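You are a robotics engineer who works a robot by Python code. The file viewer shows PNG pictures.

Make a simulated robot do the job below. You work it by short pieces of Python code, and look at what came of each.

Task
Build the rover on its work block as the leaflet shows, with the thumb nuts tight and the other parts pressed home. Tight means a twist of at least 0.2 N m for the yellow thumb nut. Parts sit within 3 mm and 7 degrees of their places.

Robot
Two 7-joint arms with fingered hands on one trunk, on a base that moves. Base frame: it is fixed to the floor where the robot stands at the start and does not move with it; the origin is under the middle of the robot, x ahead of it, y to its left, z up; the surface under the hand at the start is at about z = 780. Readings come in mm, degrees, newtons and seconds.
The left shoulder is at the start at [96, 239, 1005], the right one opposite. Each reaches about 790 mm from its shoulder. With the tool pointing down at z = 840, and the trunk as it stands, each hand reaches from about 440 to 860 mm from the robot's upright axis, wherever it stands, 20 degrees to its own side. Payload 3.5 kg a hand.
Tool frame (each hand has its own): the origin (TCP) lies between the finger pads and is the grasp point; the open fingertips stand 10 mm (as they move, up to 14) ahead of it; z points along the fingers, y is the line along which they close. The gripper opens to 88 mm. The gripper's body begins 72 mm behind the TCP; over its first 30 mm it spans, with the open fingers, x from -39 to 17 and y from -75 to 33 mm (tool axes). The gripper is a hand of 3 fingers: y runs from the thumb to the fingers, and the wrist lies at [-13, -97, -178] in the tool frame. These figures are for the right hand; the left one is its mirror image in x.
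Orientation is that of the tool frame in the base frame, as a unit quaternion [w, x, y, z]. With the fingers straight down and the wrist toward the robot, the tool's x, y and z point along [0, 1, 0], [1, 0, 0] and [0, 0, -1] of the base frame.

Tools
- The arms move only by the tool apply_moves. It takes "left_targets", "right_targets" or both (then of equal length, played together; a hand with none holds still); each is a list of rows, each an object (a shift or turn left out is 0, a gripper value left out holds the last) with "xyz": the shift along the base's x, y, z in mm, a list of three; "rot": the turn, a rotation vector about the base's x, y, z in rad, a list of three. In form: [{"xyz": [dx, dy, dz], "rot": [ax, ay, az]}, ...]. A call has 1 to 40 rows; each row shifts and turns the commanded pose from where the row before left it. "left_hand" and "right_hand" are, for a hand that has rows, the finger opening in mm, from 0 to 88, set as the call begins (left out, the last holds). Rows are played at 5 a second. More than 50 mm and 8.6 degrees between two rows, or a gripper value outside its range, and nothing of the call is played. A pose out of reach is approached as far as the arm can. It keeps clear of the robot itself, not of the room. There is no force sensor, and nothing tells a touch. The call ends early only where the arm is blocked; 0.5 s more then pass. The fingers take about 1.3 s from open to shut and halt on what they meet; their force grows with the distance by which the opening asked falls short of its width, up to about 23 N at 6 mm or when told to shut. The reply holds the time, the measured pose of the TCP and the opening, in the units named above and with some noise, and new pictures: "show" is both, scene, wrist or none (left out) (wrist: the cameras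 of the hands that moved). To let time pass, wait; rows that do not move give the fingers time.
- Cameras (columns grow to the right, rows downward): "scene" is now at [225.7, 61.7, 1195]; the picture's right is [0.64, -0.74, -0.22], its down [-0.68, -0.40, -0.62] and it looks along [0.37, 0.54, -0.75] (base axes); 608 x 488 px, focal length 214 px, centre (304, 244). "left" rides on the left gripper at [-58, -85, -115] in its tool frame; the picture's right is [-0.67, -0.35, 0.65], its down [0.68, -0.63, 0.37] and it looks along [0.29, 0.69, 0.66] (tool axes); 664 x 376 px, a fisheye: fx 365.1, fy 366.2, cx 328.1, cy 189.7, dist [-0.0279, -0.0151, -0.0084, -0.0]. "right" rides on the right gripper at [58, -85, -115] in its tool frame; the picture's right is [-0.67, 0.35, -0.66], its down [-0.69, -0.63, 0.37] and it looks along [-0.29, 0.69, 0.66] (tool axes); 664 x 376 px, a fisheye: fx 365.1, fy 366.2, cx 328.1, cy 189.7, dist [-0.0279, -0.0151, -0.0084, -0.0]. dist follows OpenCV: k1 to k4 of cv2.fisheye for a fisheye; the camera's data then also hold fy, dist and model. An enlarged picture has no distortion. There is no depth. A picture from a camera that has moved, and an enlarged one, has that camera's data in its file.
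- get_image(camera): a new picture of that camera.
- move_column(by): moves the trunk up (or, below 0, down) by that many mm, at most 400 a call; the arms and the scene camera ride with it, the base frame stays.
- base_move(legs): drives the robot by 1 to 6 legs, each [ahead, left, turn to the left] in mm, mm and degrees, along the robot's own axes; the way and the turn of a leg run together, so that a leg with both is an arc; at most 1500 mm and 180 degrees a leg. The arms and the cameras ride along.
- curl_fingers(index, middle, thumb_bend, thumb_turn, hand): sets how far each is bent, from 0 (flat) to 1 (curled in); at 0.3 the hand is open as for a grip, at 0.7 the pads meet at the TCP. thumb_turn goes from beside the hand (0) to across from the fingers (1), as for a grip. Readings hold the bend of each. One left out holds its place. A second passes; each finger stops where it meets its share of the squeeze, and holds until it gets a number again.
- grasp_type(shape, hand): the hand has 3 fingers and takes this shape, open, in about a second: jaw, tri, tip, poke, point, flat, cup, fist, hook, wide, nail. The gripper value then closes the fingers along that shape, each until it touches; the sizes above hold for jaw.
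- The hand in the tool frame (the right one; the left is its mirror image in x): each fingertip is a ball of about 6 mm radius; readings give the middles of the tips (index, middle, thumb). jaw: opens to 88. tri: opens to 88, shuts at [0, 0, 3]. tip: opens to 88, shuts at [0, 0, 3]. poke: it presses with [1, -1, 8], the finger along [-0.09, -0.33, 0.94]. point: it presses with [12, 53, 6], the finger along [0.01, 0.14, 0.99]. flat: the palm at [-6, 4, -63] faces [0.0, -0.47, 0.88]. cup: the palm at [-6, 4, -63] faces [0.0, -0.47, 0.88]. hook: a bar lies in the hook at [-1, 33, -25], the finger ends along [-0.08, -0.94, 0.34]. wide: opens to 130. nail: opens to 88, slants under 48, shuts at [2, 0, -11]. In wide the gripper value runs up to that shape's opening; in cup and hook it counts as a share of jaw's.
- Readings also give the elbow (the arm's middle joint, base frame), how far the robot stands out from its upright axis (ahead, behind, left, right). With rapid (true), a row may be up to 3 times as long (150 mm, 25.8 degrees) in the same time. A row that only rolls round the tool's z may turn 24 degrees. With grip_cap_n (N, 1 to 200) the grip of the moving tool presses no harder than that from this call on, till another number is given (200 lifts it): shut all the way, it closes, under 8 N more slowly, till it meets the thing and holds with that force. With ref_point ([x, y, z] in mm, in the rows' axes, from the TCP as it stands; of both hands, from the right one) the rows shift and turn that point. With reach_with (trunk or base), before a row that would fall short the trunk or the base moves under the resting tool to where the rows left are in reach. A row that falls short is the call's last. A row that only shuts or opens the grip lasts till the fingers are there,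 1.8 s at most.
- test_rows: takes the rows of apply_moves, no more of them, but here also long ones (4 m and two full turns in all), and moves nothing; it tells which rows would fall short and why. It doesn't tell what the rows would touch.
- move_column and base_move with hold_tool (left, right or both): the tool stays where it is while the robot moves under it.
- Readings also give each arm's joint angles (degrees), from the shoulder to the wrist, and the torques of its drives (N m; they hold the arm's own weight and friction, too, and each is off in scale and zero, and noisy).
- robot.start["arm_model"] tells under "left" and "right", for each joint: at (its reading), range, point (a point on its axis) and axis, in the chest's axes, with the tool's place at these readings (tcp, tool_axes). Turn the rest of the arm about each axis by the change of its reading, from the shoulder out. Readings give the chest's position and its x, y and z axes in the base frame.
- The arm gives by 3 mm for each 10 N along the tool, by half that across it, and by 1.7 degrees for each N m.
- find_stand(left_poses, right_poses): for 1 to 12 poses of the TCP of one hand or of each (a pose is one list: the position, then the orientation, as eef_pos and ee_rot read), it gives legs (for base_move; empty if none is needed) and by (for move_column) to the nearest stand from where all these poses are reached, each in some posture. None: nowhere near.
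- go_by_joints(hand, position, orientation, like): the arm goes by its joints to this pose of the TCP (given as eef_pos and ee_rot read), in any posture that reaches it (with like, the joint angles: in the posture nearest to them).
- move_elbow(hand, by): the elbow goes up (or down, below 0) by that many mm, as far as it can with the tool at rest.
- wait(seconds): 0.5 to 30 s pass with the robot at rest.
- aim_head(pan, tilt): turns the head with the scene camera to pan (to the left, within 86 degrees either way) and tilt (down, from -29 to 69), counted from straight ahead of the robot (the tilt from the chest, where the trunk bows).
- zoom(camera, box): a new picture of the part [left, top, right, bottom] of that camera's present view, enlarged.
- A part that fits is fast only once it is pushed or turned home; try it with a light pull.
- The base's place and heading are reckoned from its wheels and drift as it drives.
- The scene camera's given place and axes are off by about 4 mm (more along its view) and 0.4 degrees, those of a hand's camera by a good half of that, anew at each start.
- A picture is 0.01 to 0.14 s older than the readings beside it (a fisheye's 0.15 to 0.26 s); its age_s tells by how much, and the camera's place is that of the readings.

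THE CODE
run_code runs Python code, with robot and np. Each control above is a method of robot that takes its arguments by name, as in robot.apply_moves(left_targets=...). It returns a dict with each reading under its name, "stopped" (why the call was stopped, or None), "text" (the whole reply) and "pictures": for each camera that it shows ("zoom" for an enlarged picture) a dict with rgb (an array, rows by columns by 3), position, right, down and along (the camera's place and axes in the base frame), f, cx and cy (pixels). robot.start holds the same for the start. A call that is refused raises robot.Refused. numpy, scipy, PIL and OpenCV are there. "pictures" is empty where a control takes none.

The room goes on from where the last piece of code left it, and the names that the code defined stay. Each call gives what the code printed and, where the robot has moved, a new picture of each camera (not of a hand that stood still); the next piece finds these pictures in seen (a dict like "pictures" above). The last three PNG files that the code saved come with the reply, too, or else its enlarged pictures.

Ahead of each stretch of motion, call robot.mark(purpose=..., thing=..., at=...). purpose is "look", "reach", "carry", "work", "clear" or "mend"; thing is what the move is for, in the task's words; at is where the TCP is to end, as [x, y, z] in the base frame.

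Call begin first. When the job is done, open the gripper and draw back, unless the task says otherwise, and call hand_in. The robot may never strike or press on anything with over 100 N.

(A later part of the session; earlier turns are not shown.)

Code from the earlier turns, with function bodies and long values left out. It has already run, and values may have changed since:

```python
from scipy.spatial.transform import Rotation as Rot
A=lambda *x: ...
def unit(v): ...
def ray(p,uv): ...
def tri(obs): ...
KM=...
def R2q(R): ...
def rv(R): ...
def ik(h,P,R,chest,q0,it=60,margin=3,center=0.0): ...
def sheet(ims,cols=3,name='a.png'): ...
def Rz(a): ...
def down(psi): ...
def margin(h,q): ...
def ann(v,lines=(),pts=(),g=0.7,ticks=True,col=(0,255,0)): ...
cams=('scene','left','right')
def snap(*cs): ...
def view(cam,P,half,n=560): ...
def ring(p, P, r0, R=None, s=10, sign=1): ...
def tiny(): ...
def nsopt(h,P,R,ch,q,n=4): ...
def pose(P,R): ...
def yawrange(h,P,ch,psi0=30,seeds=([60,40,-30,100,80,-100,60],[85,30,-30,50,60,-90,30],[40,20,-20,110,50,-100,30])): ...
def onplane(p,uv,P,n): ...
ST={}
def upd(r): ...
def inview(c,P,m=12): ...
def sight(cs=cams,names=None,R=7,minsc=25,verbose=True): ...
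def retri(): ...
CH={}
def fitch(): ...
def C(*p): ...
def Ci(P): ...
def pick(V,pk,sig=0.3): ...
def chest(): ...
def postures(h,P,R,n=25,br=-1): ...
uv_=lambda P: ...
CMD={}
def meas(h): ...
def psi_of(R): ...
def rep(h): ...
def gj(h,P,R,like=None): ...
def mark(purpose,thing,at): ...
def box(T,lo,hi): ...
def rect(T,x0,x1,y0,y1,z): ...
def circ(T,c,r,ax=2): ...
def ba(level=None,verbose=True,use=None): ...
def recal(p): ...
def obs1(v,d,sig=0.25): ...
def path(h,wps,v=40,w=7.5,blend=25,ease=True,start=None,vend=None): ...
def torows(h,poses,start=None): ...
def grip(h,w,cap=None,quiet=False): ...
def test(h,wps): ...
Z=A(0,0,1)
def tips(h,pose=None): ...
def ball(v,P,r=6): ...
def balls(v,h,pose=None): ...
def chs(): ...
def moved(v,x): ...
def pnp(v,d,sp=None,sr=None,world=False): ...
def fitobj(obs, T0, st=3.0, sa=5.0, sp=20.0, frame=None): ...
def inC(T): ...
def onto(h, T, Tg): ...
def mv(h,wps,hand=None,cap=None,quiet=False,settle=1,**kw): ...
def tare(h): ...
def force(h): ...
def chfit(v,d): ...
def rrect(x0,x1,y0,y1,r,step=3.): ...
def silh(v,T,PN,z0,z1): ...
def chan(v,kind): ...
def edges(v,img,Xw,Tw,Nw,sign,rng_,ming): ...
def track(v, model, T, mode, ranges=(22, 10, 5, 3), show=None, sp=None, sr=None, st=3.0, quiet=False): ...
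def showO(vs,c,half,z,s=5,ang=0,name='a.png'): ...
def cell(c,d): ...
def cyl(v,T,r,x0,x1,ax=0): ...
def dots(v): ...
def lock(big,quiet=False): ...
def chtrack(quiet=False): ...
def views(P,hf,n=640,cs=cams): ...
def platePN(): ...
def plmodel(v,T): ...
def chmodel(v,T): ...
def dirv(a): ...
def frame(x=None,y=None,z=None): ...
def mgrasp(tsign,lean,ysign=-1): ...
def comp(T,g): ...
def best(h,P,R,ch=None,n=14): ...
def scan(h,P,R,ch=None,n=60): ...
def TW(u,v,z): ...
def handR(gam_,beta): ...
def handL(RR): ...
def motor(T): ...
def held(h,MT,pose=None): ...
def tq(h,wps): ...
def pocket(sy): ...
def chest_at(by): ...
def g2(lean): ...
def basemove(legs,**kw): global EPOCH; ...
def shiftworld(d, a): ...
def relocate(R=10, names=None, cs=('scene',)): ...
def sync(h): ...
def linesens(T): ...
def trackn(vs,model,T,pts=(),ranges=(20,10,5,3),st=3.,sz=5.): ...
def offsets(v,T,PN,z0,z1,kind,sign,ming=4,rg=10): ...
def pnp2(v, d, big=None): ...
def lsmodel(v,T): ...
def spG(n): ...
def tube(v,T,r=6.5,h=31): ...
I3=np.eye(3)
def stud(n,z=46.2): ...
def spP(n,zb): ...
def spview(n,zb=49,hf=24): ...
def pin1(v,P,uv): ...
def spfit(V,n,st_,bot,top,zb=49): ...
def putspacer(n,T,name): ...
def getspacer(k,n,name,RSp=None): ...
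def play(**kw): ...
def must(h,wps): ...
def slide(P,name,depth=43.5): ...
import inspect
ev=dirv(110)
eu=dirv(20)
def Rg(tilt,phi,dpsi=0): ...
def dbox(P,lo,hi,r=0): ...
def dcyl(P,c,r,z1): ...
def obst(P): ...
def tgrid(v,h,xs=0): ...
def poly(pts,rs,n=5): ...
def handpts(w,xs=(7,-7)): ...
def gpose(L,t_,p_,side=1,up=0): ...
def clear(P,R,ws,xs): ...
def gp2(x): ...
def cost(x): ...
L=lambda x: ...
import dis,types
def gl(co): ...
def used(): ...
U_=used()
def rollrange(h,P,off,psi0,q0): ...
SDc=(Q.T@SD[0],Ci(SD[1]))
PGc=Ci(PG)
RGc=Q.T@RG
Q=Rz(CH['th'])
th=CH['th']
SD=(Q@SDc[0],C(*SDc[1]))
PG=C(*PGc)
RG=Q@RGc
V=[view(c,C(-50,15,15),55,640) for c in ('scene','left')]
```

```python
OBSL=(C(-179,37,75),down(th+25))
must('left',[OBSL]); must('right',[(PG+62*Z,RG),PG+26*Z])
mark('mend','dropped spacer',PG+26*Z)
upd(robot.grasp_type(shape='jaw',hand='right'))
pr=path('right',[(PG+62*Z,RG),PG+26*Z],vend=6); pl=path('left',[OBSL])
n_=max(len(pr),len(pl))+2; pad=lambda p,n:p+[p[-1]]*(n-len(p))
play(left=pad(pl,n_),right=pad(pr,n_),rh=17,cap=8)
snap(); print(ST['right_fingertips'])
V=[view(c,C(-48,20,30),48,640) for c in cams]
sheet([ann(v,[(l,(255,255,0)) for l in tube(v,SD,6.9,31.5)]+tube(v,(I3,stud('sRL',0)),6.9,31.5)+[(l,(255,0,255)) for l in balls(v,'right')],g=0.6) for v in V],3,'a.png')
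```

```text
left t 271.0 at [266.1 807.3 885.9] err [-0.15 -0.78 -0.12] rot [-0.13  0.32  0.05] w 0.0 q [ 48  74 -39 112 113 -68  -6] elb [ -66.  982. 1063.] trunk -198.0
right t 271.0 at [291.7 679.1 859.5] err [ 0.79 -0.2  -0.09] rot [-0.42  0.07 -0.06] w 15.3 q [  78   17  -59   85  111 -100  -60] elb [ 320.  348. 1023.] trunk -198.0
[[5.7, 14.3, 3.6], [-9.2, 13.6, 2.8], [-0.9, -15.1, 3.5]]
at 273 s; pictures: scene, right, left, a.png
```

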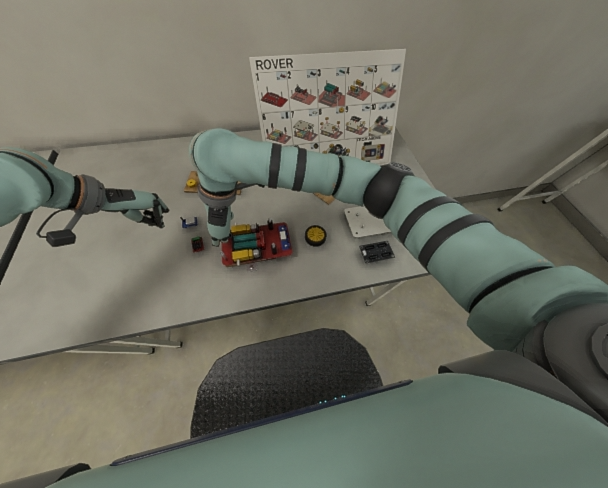

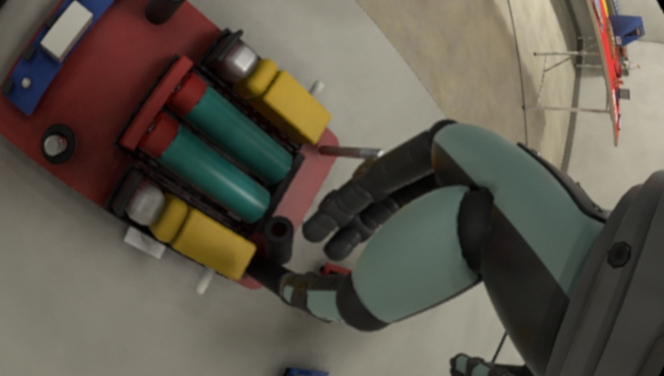

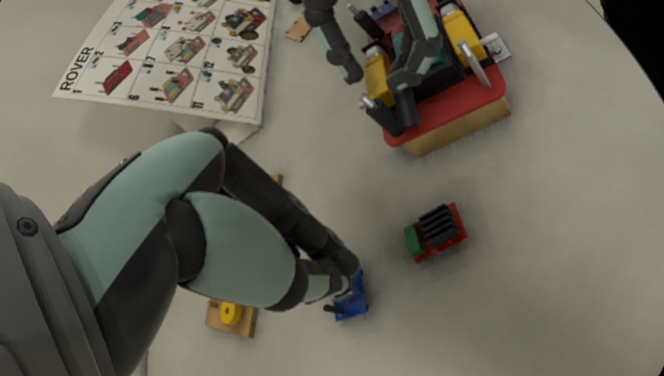

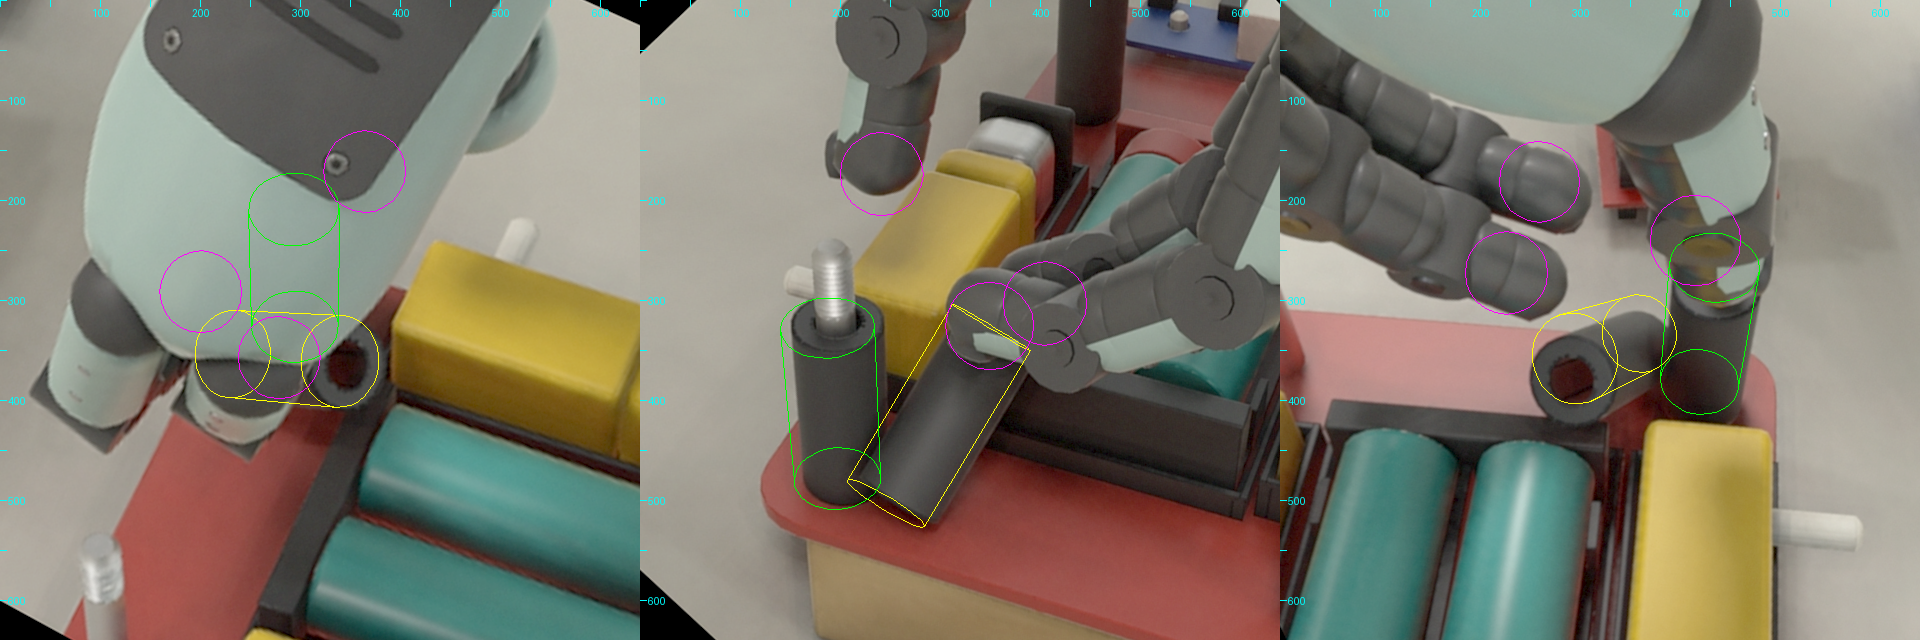

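```python
topc=SD[1]+31.5*SD[0][:,2]
Wl=pin1(V[1],stud('sRL',46.2),(194,247)); Wr=pin1(V[2],SD[1]+32*SD[0][:,2],(292,378))
tp=tips('right')
for nm,i,ul,ur in (('middle',1,(347,313),(271,192)),('thumb',2,(240,155),(430,258))):
    X,r=tri([(Wl,ul),(Wr,ur)]); print(nm,Ci(X),Ci(X)-Ci(tp[i]),r)
def bx(lo,hi): 
    c=[C(x,y,z) for x in (lo[0],hi[0]) for y in (lo[1],hi[1]) for z in (lo[2],hi[2])]
    return [[c[i],c[j]] for i in range(8) for j in range(i) if bin(i^j).count('1')==1]
def scn(v): return [(l,(255,255,0)) for l in tube(v,SD,6.9,32)]+tube(v,(I3,stud('sRL',0)),6.9,31.5)+bx((-39.4,27.8,5),(-10,46.5,23))+bx((-41.5,-22.5,5),(-38,22.5,18.4))
sheet([ann(v,scn(v)+[(l,(255,0,255)) for l in balls(v,'right')],g=0.6) for v in (Wl,Wr)],2,'a.png')
```

```text
middle [-62.98  11.57  45.12] [-0.4   1.96  1.7 ] [0.07 0.07]
thumb [-45.2   35.14  53.76] [0.75 2.15 2.  ] [0.2 0.2]
at 273 s; pictures: a.png
```

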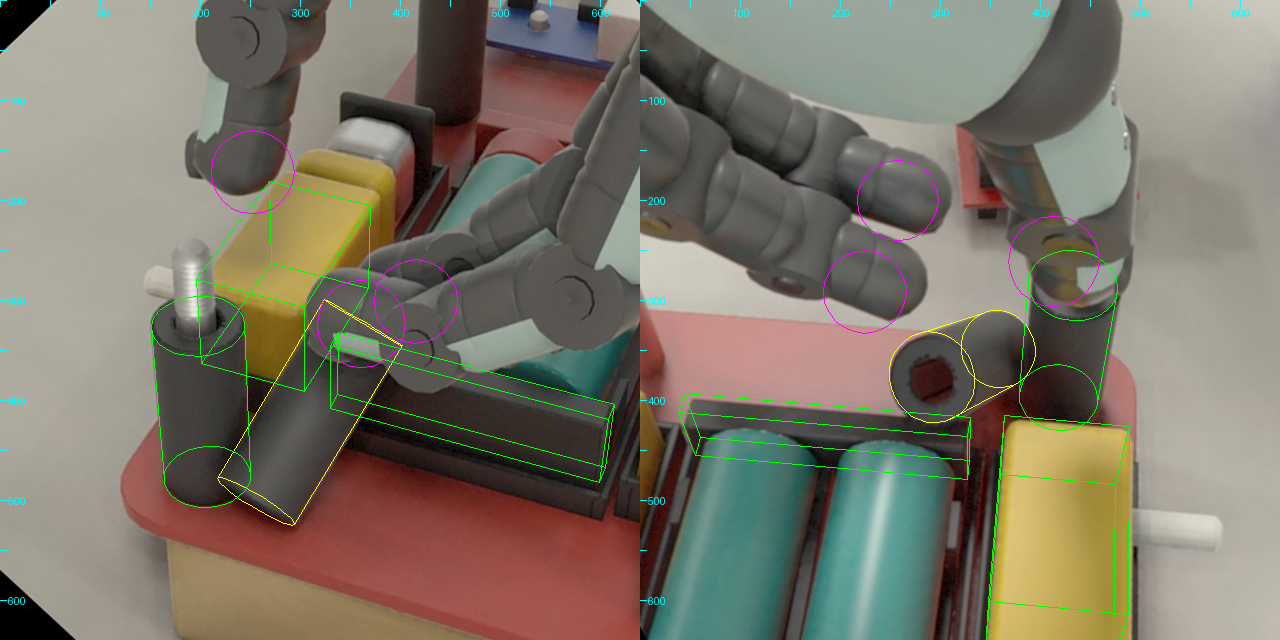

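```python
HO=Q@A(0.2,2.0,1.85); PG2=PG-HO
mark('mend','dropped spacer',PG2); tare('right')
mv('right',[PG2+19*Z,PG2+4*Z],v=6,vend=2.5,blend=3,settle=2); force('right')
snap(); V=[view(c,C(-48,20,25),42,640) for c in ('left','right')]
sheet([ann(v,[],g=0.6) for v in V],2,'a.png')
```

```text
right t 275.2 at [290.3 676.5 835.6] err [ 1.34 -2.34 -0.14] rot [-0.35  0.15 -0.03] w 15.3 q [ 75  16 -60  85 107 -98 -62] elb [ 313.  343. 1006.] trunk -198.0
  push(chassis axes) [-0.3 -0.8 -1.2] moved [  1.77  -2.15 -24.13] asked [ -0.2   -2.   -23.85] tips [[5.7, 14.3, 3.6], [-9.2, 13.6, 2.8], [-0.9, -15.1, 3.5]]
at 277 s; pictures: scene, right, a.png
```

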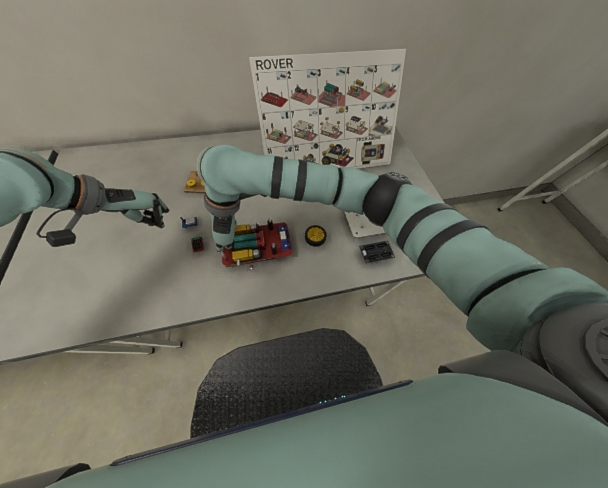

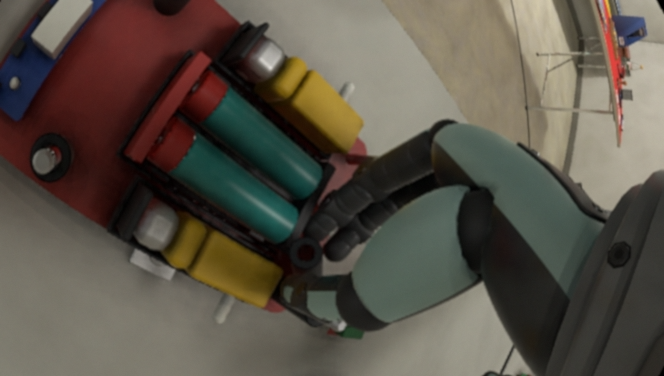

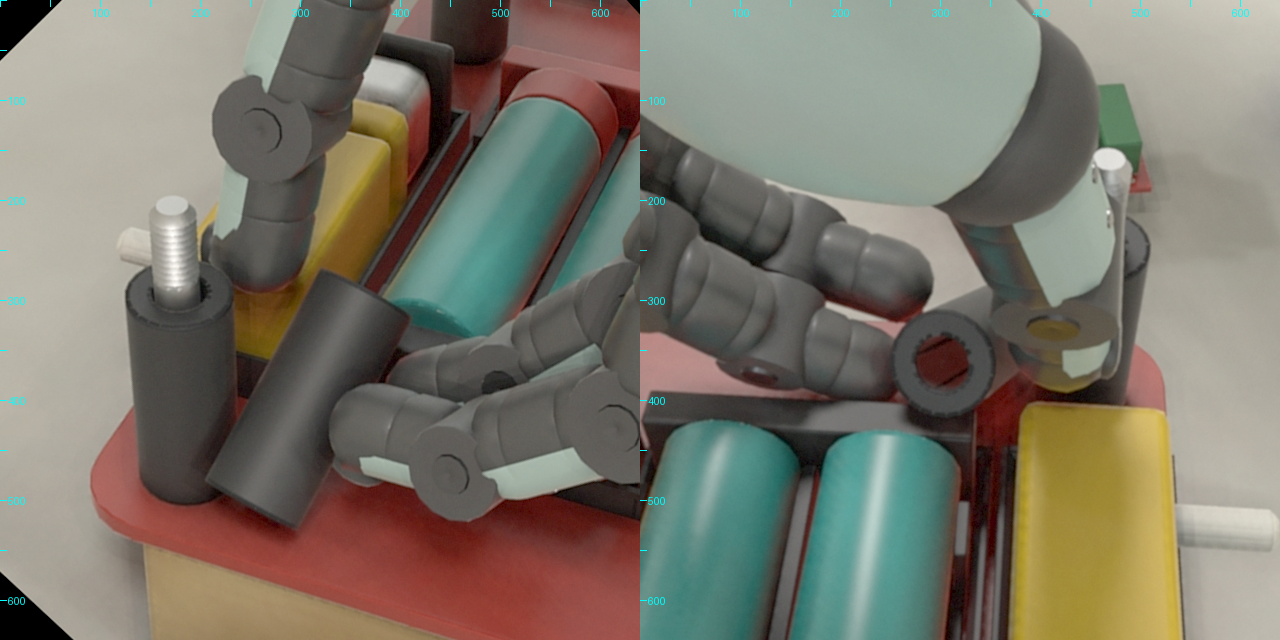

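```python
Wl=pin1(V[0],stud('sRL',46.2),(174,205)); Wr=pin1(V[1],SD[1]+32*SD[0][:,2],(303,363))
tp=tips('right'); axs=SD[0][:,2]; ss=unit(np.cross(Z,axs)); nn=np.cross(axs,ss); B_=A([axs,ss,nn]); offs=[]
for nm,i,ul,ur in (('middle',1,(378,430),(250,280)),('thumb',2,(260,243),(422,345))):
    X,r=tri([(Wl,ul),(Wr,ur)]); offs.append(X-tp[i]); print(nm,Ci(X),Ci(X)-Ci(tp[i]),r,'along/side/normal',B_@(X-SD[1]))
for t_ in tp:
    for dz in (0,-2,-4): 
        X=t_+np.mean(offs,0)+dz*Z; e=B_@(X-SD[1]); print(dz,Ci(X),e,'gap',round(np.hypot(*e[1:])-12.9,1),'ang',np.degrees(np.arctan2(e[2],abs(e[1]))).round())
sheet([ann(v,scn(v)+[(l,(255,0,255)) for t_ in tp for l in ball(v,t_+np.mean(offs,0))],g=0.6) for v in (Wl,Wr)],2,'a.png')
```

```text
middle [-61.93   7.77  21.19] [0.85 0.16 1.62] [0.37 0.37] along/side/normal [ 18.14 -15.24   5.95]
thumb [-43.62  31.72  30.49] [2.53 0.73 2.58] [0.35 0.35] along/side/normal [30.25 13.86  7.4 ]
0 [-47.52   4.75  16.36] [ 25.46 -12.58  -7.44] gap 1.7 ang -31.0
-2 [-47.52   4.75  14.36] [ 24.1  -12.58  -8.91] gap 2.5 ang -35.0
-4 [-47.52   4.75  12.36] [ 22.74 -12.58 -10.37] gap 3.4 ang -40.0
0 [-61.09   8.05  21.67] [ 18.96 -14.66   5.84] gap 2.9 ang 22.0
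-2 [-61.09   8.05  19.67] [ 17.6  -14.66   4.38] gap 2.4 ang 17.0
-4 [-61.09   8.05  17.67] [ 16.24 -14.66   2.91] gap 2.0 ang 11.0
0 [-44.46  31.44  30.01] [29.43 13.28  7.51] gap 2.4 ang 29.0
-2 [-44.46  31.44  28.01] [28.07 13.28  6.04] gap 1.7 ang 24.0
-4 [-44.46  31.44  26.01] [26.71 13.28  4.58] gap 1.1 ang 19.0
at 277 s; pictures: a.png
```

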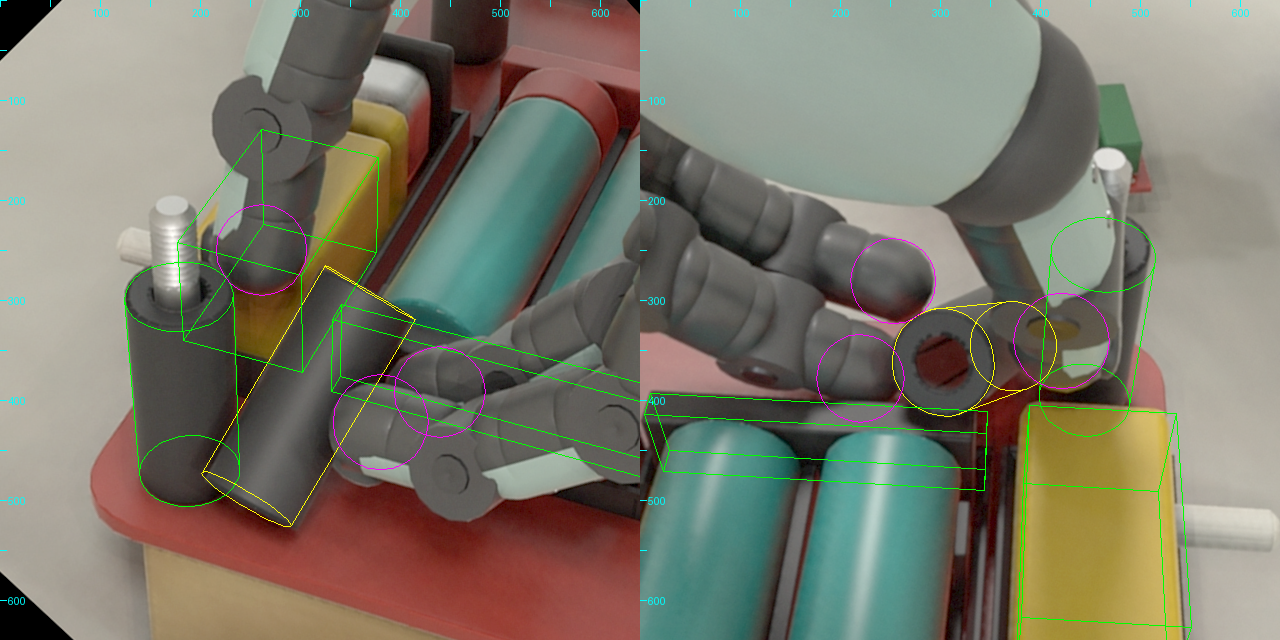

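```python
P=CMD['right'][0]+Q@A(-1.3,0,-4.4)
mv('right',[P],v=2.2,vend=2.2,settle=1,quiet=True); force('right')
grip('right',4,cap=7); force('right')
snap(); V=[view(c,C(-48,20,25),42,640) for c in ('left','right')]
sheet([ann(v,[],g=0.6) for v in V],2,'a.png')
```

```text
push(chassis axes) [-1.2 -1.2 -2.3] moved [ -0.46  -2.69 -29.24] asked [ -1.5   -2.   -28.25] tips [[5.7, 14.3, 3.6], [-9.7, 13.9, 4.2], [-0.9, -15.1, 3.5]]
right t 281.4 at [289.9 679.3 830.8] err [ 1.37 -0.76 -0.54] rot [-0.34 -0.01 -0.05] w 10.9 q [ 75  16 -60  84 106 -98 -62] elb [ 312.  344. 1003.] trunk -198.0
  push(chassis axes) [-0.4  0.1 -1. ] moved [ -0.64  -2.94 -28.94] asked [ -1.5   -2.   -28.25] tips [[5.5, 8.4, 2.3], [-9.9, 11.7, 3.1], [0.3, -9.8, 2.0]]
at 283 s; pictures: scene, right, a.png
```

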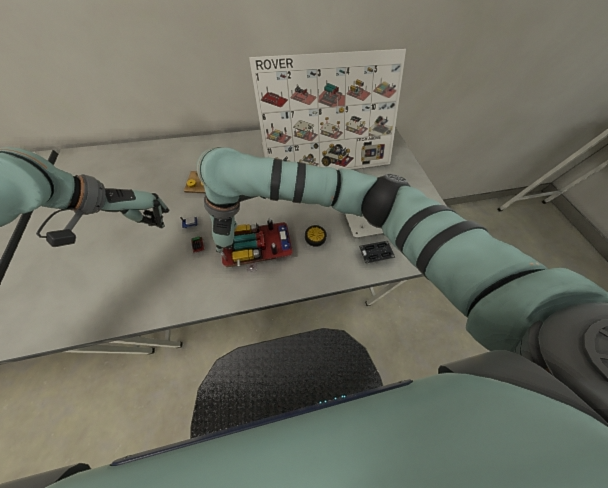

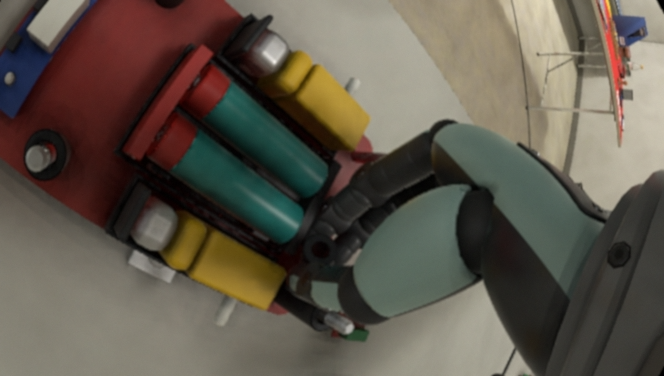

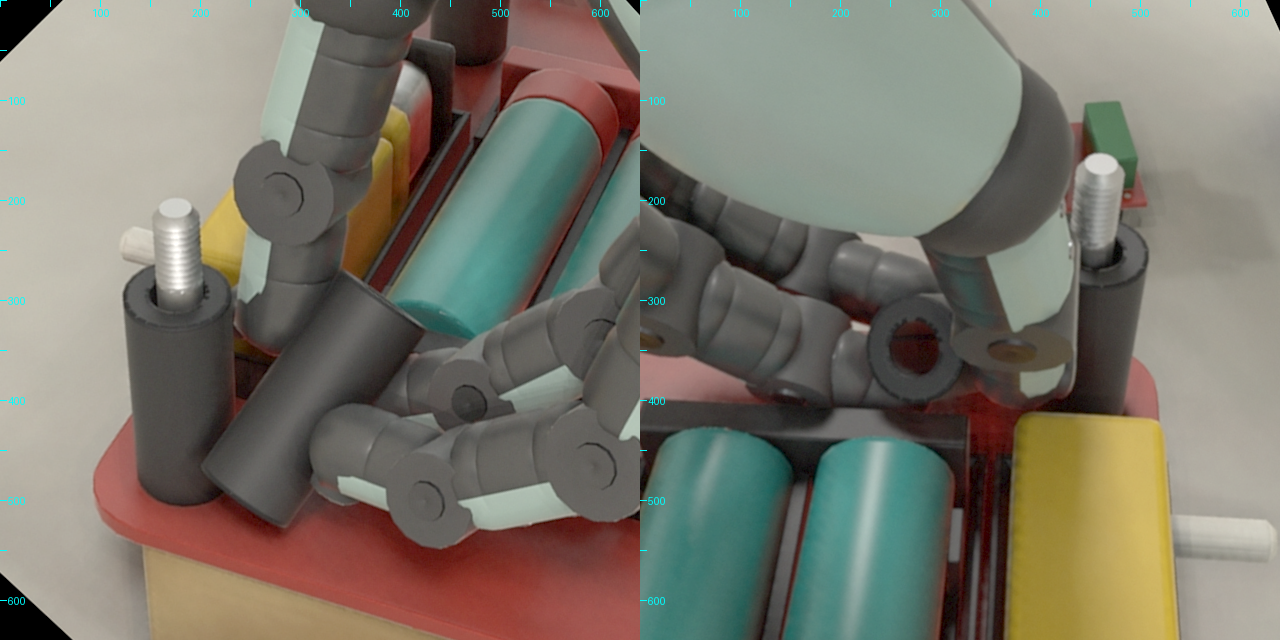

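```python
Wl=pin1(V[0],stud('sRL',46.2),(177,208)); Wr=pin1(V[1],stud('sRL',46.2),(461,163))
t_,r=tri([(Wl,(385,297)),(Wr,(276,348))]); d=ray(Wl,(243,497)); ss_=np.linspace(200,400,2001); Xs=Wl['position']+ss_[:,None]*d
e=np.abs(np.linalg.norm(Xs-t_,axis=1)-31.8)+0.02*np.linalg.norm(Xs-SD[1],axis=1); b_=Xs[e.argmin()]; print(Ci(t_),r,Ci(b_))
P,R=CMD['right']; axT=R.T@unit(t_-b_); bT=R.T@(b_-P-A(0,0,1.5)); print(axT,bT)
def upr(R,axT):
    a_=R@axT; k=np.cross(a_,Z); return Rot.from_rotvec(unit(k)*np.arccos(a_[2])).as_matrix()@R
def pzr(R): return np.degrees(np.arctan2(R[1,1],R[0,1]))
for dp in (0,-30,-60,-80):
    R1=Rz(dp)@upr(R,axT); P1=stud('sRR',56)-R1@bT
    print(dp,pzr(R1).round(),Q.T@R1[:,2],'cam',Ci(P1+R1@A(58,-85,-115)),'wrist',Ci(P1+R1@A(-13,-97,-178)),tq('right',[P+45*Z,(P1,R1),P1-50*Z]), 'clr',round(float(min(clear(P1-54*Z,R1,(18,),(5,-9)).get((a_,k),99) for a_ in 'tf' for k in('wall','cells','sp','st'))),1))
tiny()
```

```text
[-43.55  14.68  27.08] [0. 0.] [-68.02  24.78   8.93]
[ 0.61 -0.19 -0.77] [-14.17   3.08  18.13]
0 -162.0 [ 0.63  0.13 -0.77] cam [-83.75  21.96 219.16] wrist [-178.21   35.44  226.3 ] right hand would fall short: row 2, 3 (row 2: joint 5 at its end (1 is at the shoulder); short by 12.0 mm and 12.0 degrees; no clear posture reaches t clr 10.9
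-30 168.0 [ 0.61 -0.2  -0.77] cam [-51.06  26.63 219.16] wrist [-126.13   85.53  226.3 ] right hand would fall short: row 2, 3 (row 2: the arm would meet the robot's body; short by 8.0 mm and 8.0 degrees; the last pose is in reach with the clr 5.6
-60 138.0 [ 0.43 -0.48 -0.77] cam [-20.42  14.33 219.16] wrist [-55.98 102.87 226.3 ] every row is in reach clr 6.3
-80 118.0 [ 0.24 -0.6  -0.77] cam [ -5.28  -1.84 219.16] wrist [ -8.41  93.52 226.3 ] every row is in reach clr 9.3
at 286 s; pictures: scene, a.png
```

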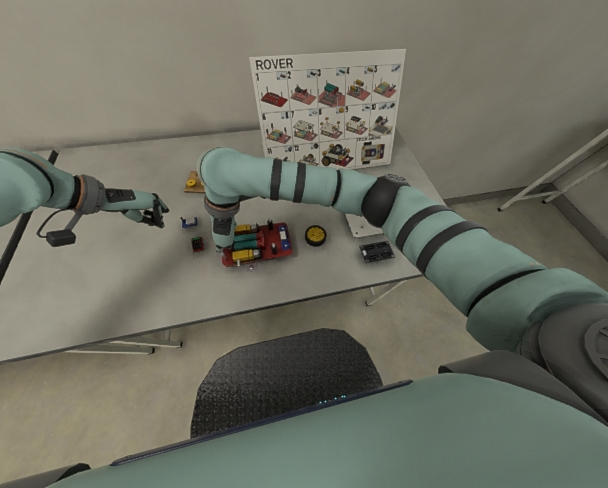

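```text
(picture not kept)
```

```python
b_=C(-65.2,26,4.8); axT=R.T@unit(t_-b_); bT=R.T@(b_-P-A(0,0,1.5))
R1=Rz(-75)@upr(R,axT); P1=stud('sRR',54)-R1@bT; d=Q@A(.07,-.2,.98)
wps=[(P+42*d,R),(P1+22*Z+Q@A(0,25,0),Rot.from_rotvec(.7*rv(R1@R.T)).as_matrix()@R),(P1+8*Z,R1),P1]
must('right',wps+[P1-50*Z]); mark('mend','dropped spacer',P1)
p=path('right',[P+10*d],v=4,vend=4,ease=False); p+=path('right',wps,start=p[-1],v=22,w=6,vend=4,blend=15)
print(np.round([Ci(a_+b@bT) for a_,b in p]).tolist())
play(right=p+[p[-1]]*2); print(ST['right_fingertips'])
snap(); V=[view(c,stud('sRR',60),34,640) for c in cams]
sheet([ann(v,cyl(v,(I3,stud('sRR',0)),3,36.1,44,2)[2:]+[(l,(255,255,0)) for l in tube(v,(I3,stud('sRR',54)),6.9,31.5)],g=0.6) for v in V],3,'a.png')
```

```text
[[-65.0, 25.0, 7.0], [-65.0, 25.0, 10.0], [-64.0, 24.0, 13.0], [-64.0, 22.0, 23.0], [-63.0, 19.0, 38.0], [-62.0, 16.0, 47.0], [-62.0, 15.0, 50.0], [-62.0, 13.0, 52.0], [-62.0, 11.0, 55.0], [-62.0, 9.0, 59.0], [-62.0, 6.0, 62.0], [-62.0, 4.0, 65.0], [-62.0, 1.0, 68.0], [-62.0, -1.0, 71.0], [-62.0, -4.0, 75.0], [-62.0, -9.0, 75.0], [-61.0, -16.0, 71.0], [-60.0, -23.0, 68.0], [-59.0, -30.0, 65.0], [-59.0, -34.0, 63.0], [-59.0, -36.0, 61.0], [-59.0, -37.0, 58.0], [-59.0, -37.0, 54.0]]
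right t 293.6 at [237.9 671.8 889.9] err [ 1.28 -0.59  0.57] rot [0.1  0.07 0.28] w 10.1 q [ 88  16 -69  70 141 -92   5] elb [ 322.  369. 1065.] trunk -198.0
[[5.0, 8.0, 2.2], [-8.7, 11.3, 3.0], [0.3, -9.8, 2.0]]
at 296 s; pictures: scene, right, a.png
```

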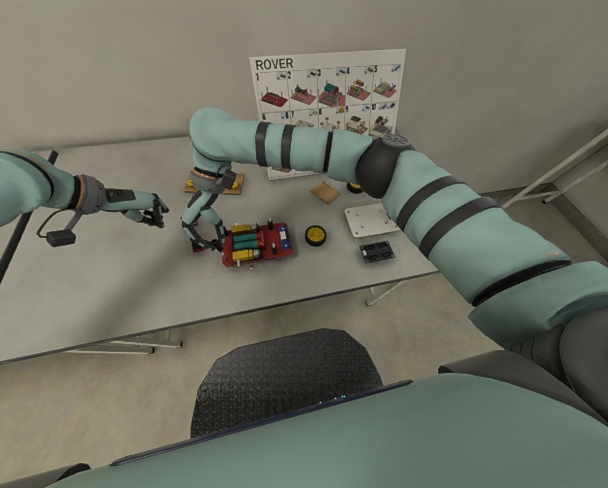

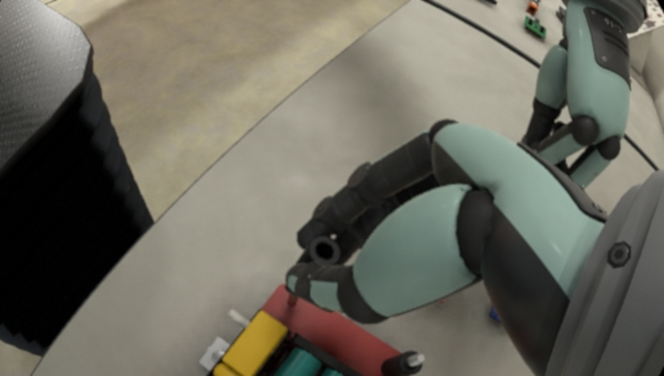

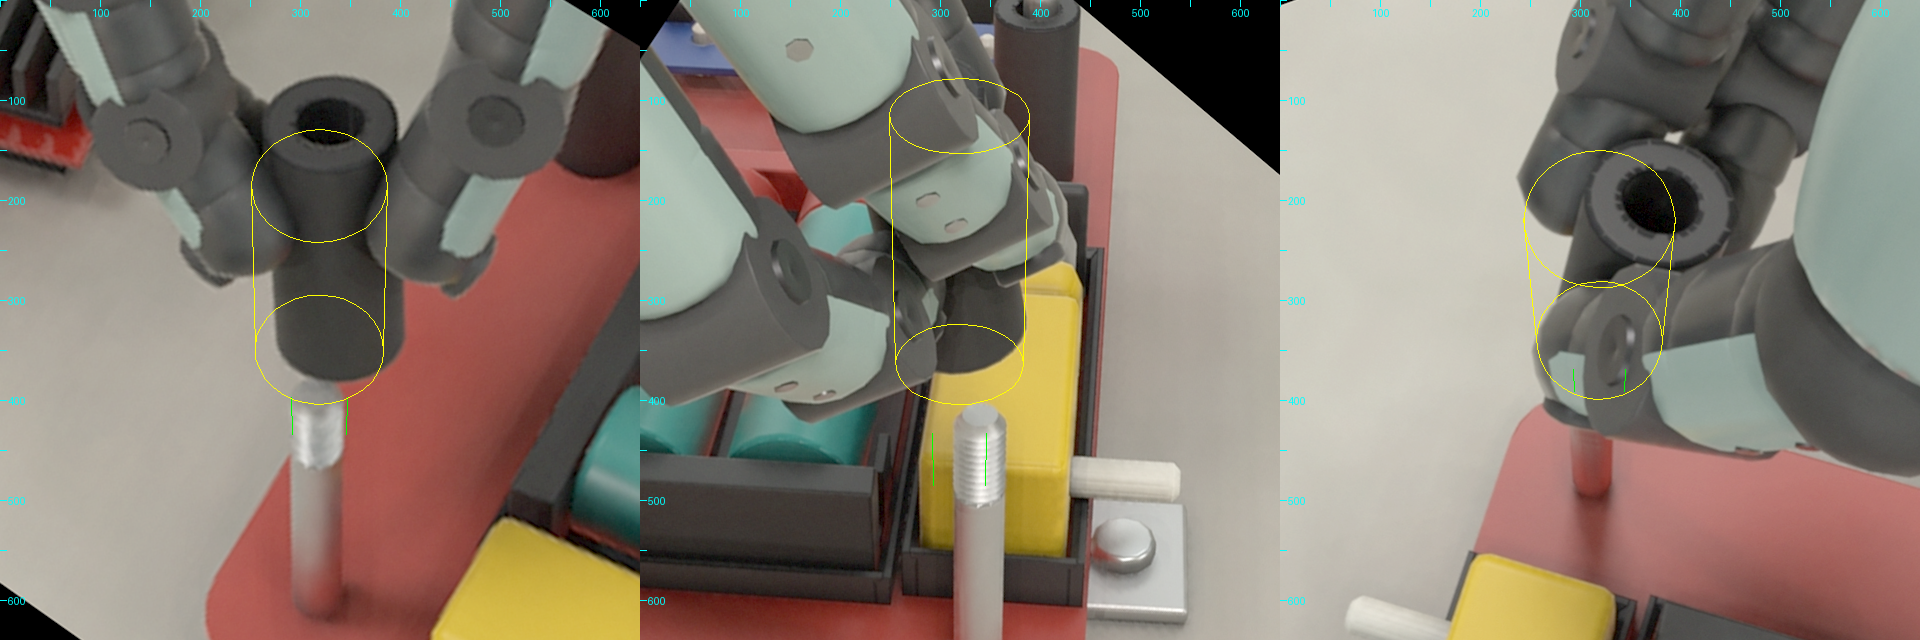

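```python
W=[pin1(V[0],stud('sRR',36.1),(317,448)),pin1(V[1],stud('sRR',36.1),(339,493)),pin1(V[2],stud('sRR',0),(312,480))]
b_,rb=tri([(W[0],(339,333)),(W[1],(321,336))]); t_,rt=tri([(W[0],(331,123)),(W[2],(381,203))])
a_=unit(t_-b_); print(Q.T@(b_-stud('sRR',0)),rb,Q.T@(t_-stud('sRR',0)),rt,np.linalg.norm(t_-b_),np.degrees(Q.T@a_))
TS=(Rot.from_rotvec(np.cross(Z,a_)).as_matrix(),b_)
sheet([ann(v,cyl(v,(I3,stud('sRR',0)),2.9,0,36.1,2)+[(l,(255,255,0)) for l in tube(v,TS,6.9,31.5)],g=0.6) for v in W],3,'a.png')
```

```text
[ 1.38  2.29 57.64] [0.12 0.12] [-1.78  6.18 90.4 ] [0.21 0.21] 33.14621979198213 [-5.46  6.72 56.64]
at 296 s; pictures: a.png
```

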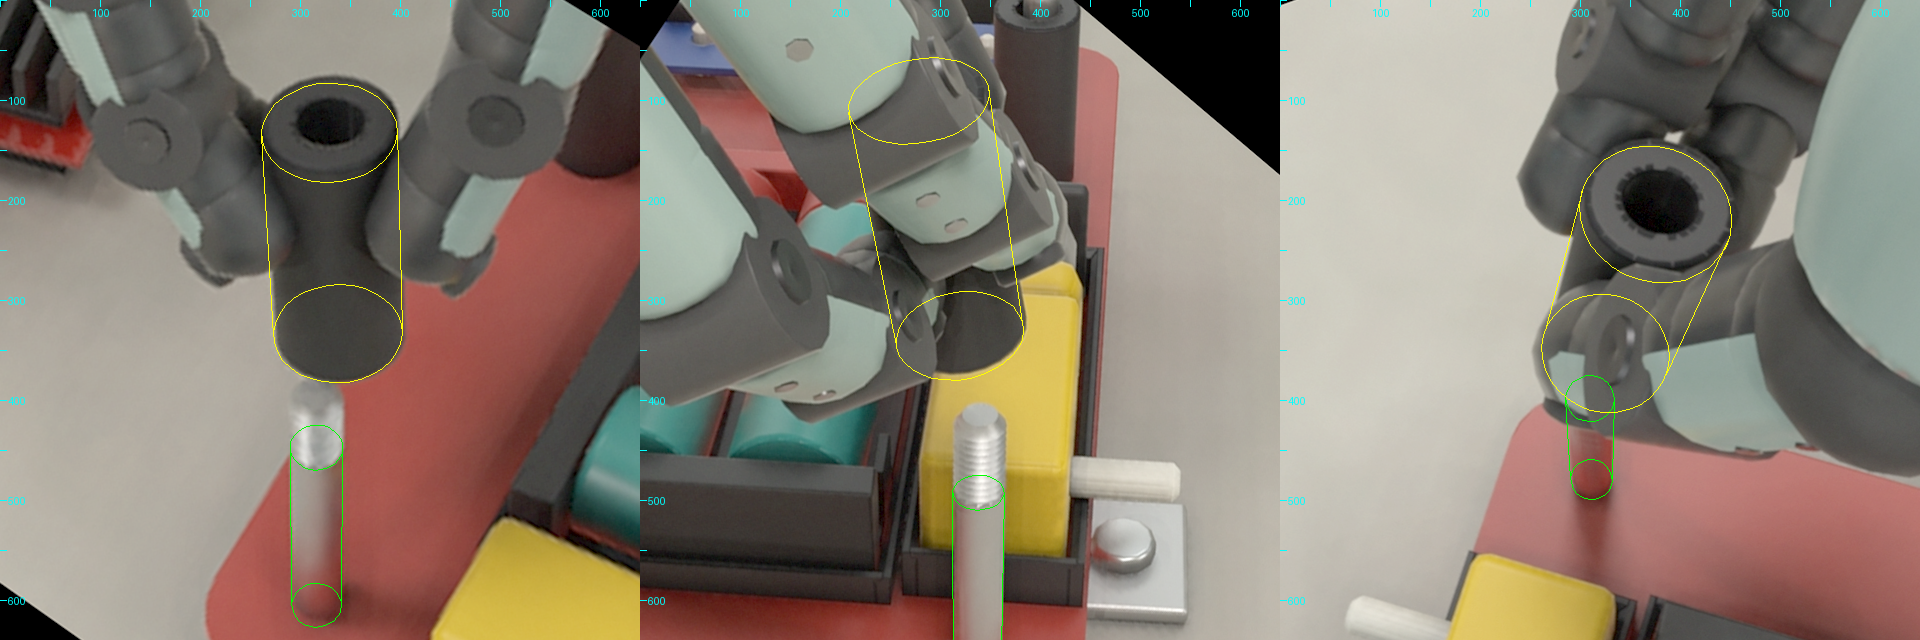

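```python
a_=unit(Q@A(-.095,.145,1)); TS=(Rot.from_rotvec(np.cross(Z,a_)).as_matrix(),b_+.4*Z)
P,R=onto('right',TS,(I3,stud('sRR',49))); must('right',[(P,R),P-46*Z])
mark('mend','spacer',P-45*Z)
mv('right',[(P+3*Z,R),P],v=3,w=3,vend=2,blend=2,settle=2)
snap(); V=[view(c,stud('sRR',55),28,640) for c in cams]
sheet([ann(v,[],g=0.6) for v in V],3,'a.png')
```

```text
right t 299.6 at [233.  667.9 880.1] err [ 1.11 -2.3  -0.05] rot [-0.15  0.3   0.35] w 6.5 q [ 84  21 -68  81 128 -82   4] elb [ 331.  346. 1053.] trunk -198.0
at 302 s; pictures: scene, right, a.png
```

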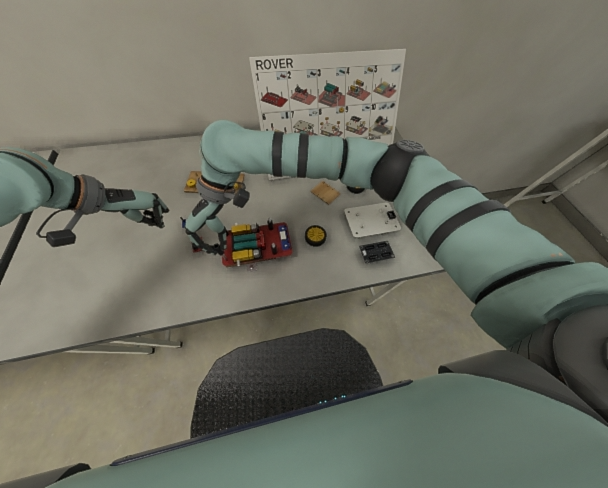

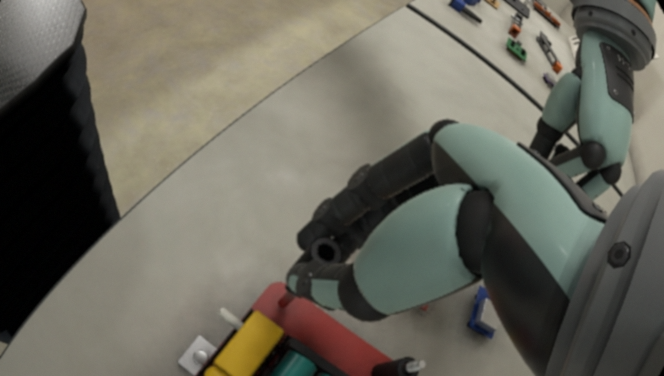

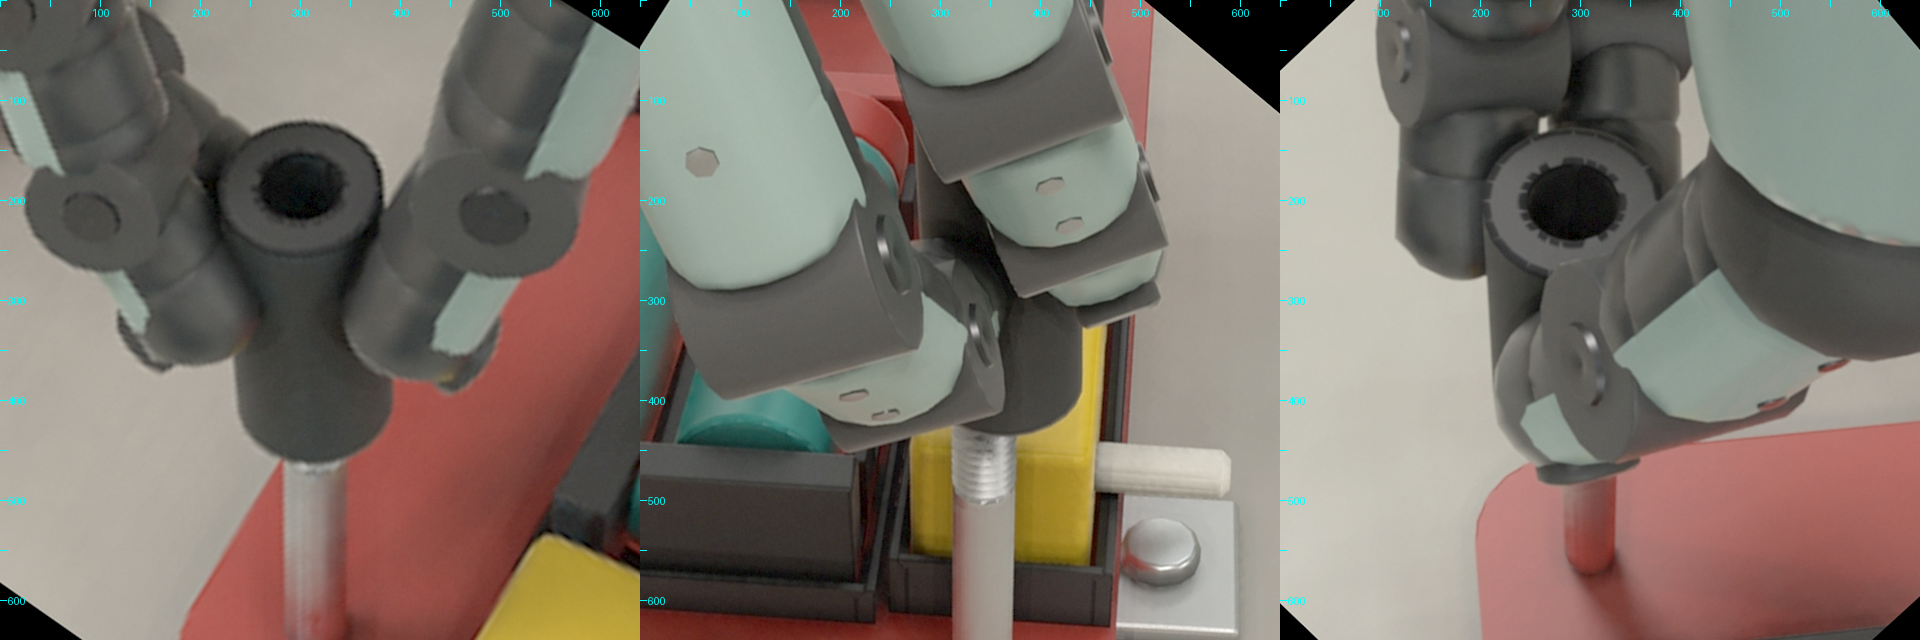

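```python
W=[pin1(V[0],stud('sRR',36.1),(315,449)),pin1(V[1],stud('sRR',36.1),(344,486)),pin1(V[2],stud('sRR',0),(310,553))]
b_,rb=tri([(W[0],(314,400)),(W[1],(363,387))]); t_,rt=tri([(W[0],(301,188)),(W[2],(293,202))])
a_=unit(t_-b_); print(Q.T@(b_-stud('sRR',0)),rb,Q.T@(t_-stud('sRR',0)),rt,np.linalg.norm(t_-b_),np.degrees(Q.T@a_))
TS=(Rot.from_rotvec(np.cross(Z,a_)).as_matrix(),b_)
sheet([ann(v,cyl(v,(I3,stud('sRR',0)),2.9,0,36.1,2)+[(l,(255,255,0)) for l in tube(v,TS,6.9,31.5)],g=0.6) for v in W],3,'a.png')
```

```text
[ 0.76 -1.59 47.57] [0.02 0.02] [-0.73 -0.76 79.12] [0.27 0.27] 31.595903613559276 [-2.7   1.49 57.21]
at 302 s; pictures: a.png
```

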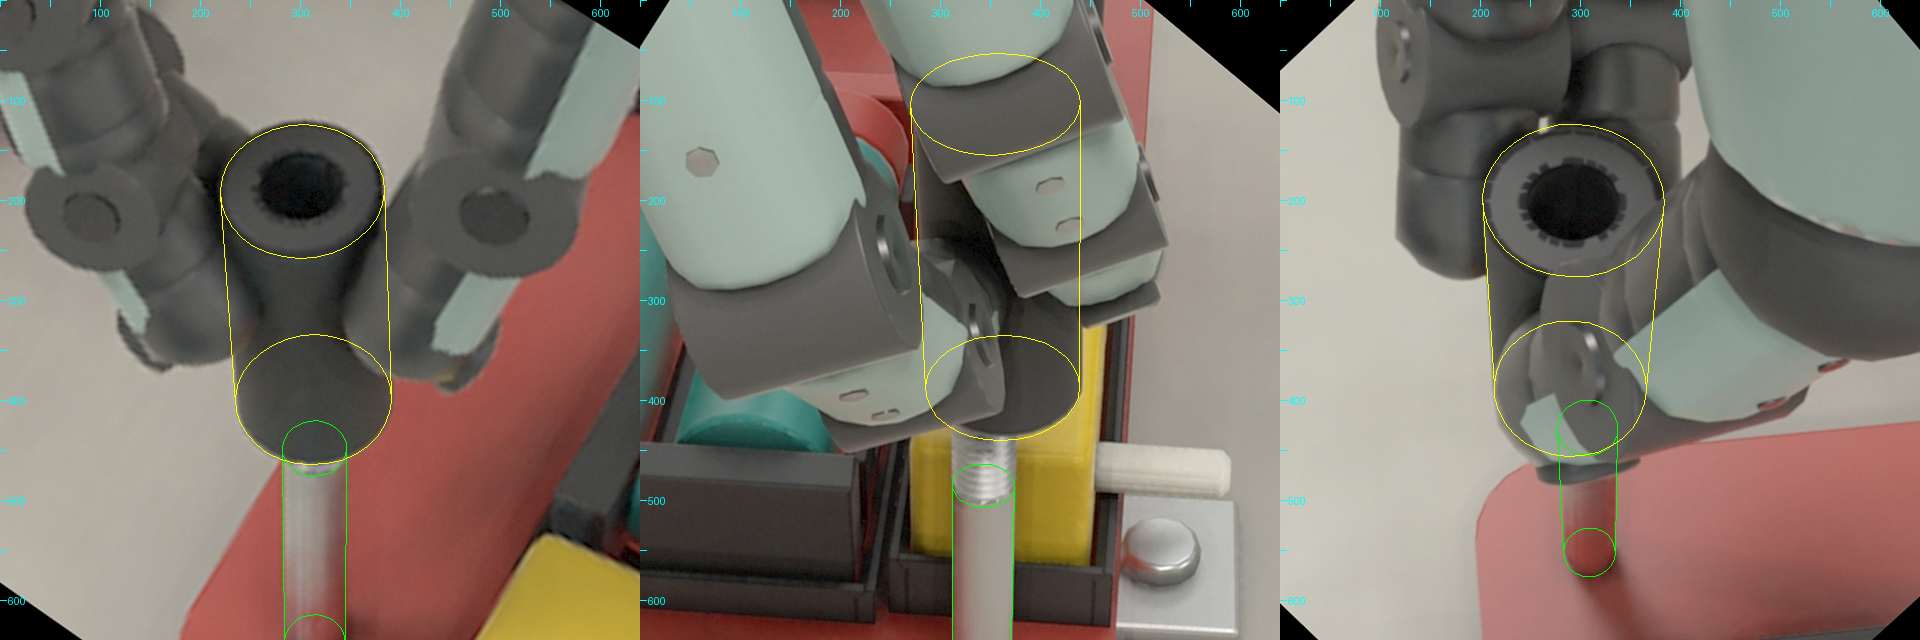

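```python
P,R=onto('right',TS,(I3,stud('sRR',47.8))); P=P+Q@A(-.15,.3,0)
def clrR(P,R,w):
    m=99
    for X,r in handpts(w,(5,-9)):
        Xc=(X@R.T+P-CH['o'])@Q; o=obst(Xc); m=min(m,(dbox(Xc,(-39.4,-46.5,-9),(25,-27.8,23),1.5)-r).min(),*[(o[k]-r).min() for k in ('plate','wall','cells','sp','st')])
    return round(float(m),1)
cl={dp:min(clrR(P-dp*Z,R,10),clrR(P-dp*Z,R,17)) for dp in (34,36,38,40,42,44)}; print(cl)
dep=max([k for k,v in cl.items() if v>1.2]+[32])
mv('right',[(P,R)],v=1.5,w=1.5,quiet=True,settle=1); tare('right')
mv('right',[P-6*Z],v=2,vend=2,quiet=True,settle=1); F=force('right')
snap(); V=[view(c,stud('sRR',50),28,640) for c in cams]
sheet([ann(v,[],g=0.6) for v in V],3,'a.png')
```

```text
{34: 6.4, 36: 4.7, 38: 3.1, 40: 1.7, 42: 0.6, 44: -0.5}
  push(chassis axes) [-1.5 -0.4 -1.8] moved [-0.21 -0.9  -5.7 ] asked [ 0.  0. -6.] tips [[4.9, 7.1, 4.2], [-8.7, 11.3, 3.0], [0.4, -10.2, 3.1]]
at 309 s; pictures: scene, right, a.png
```

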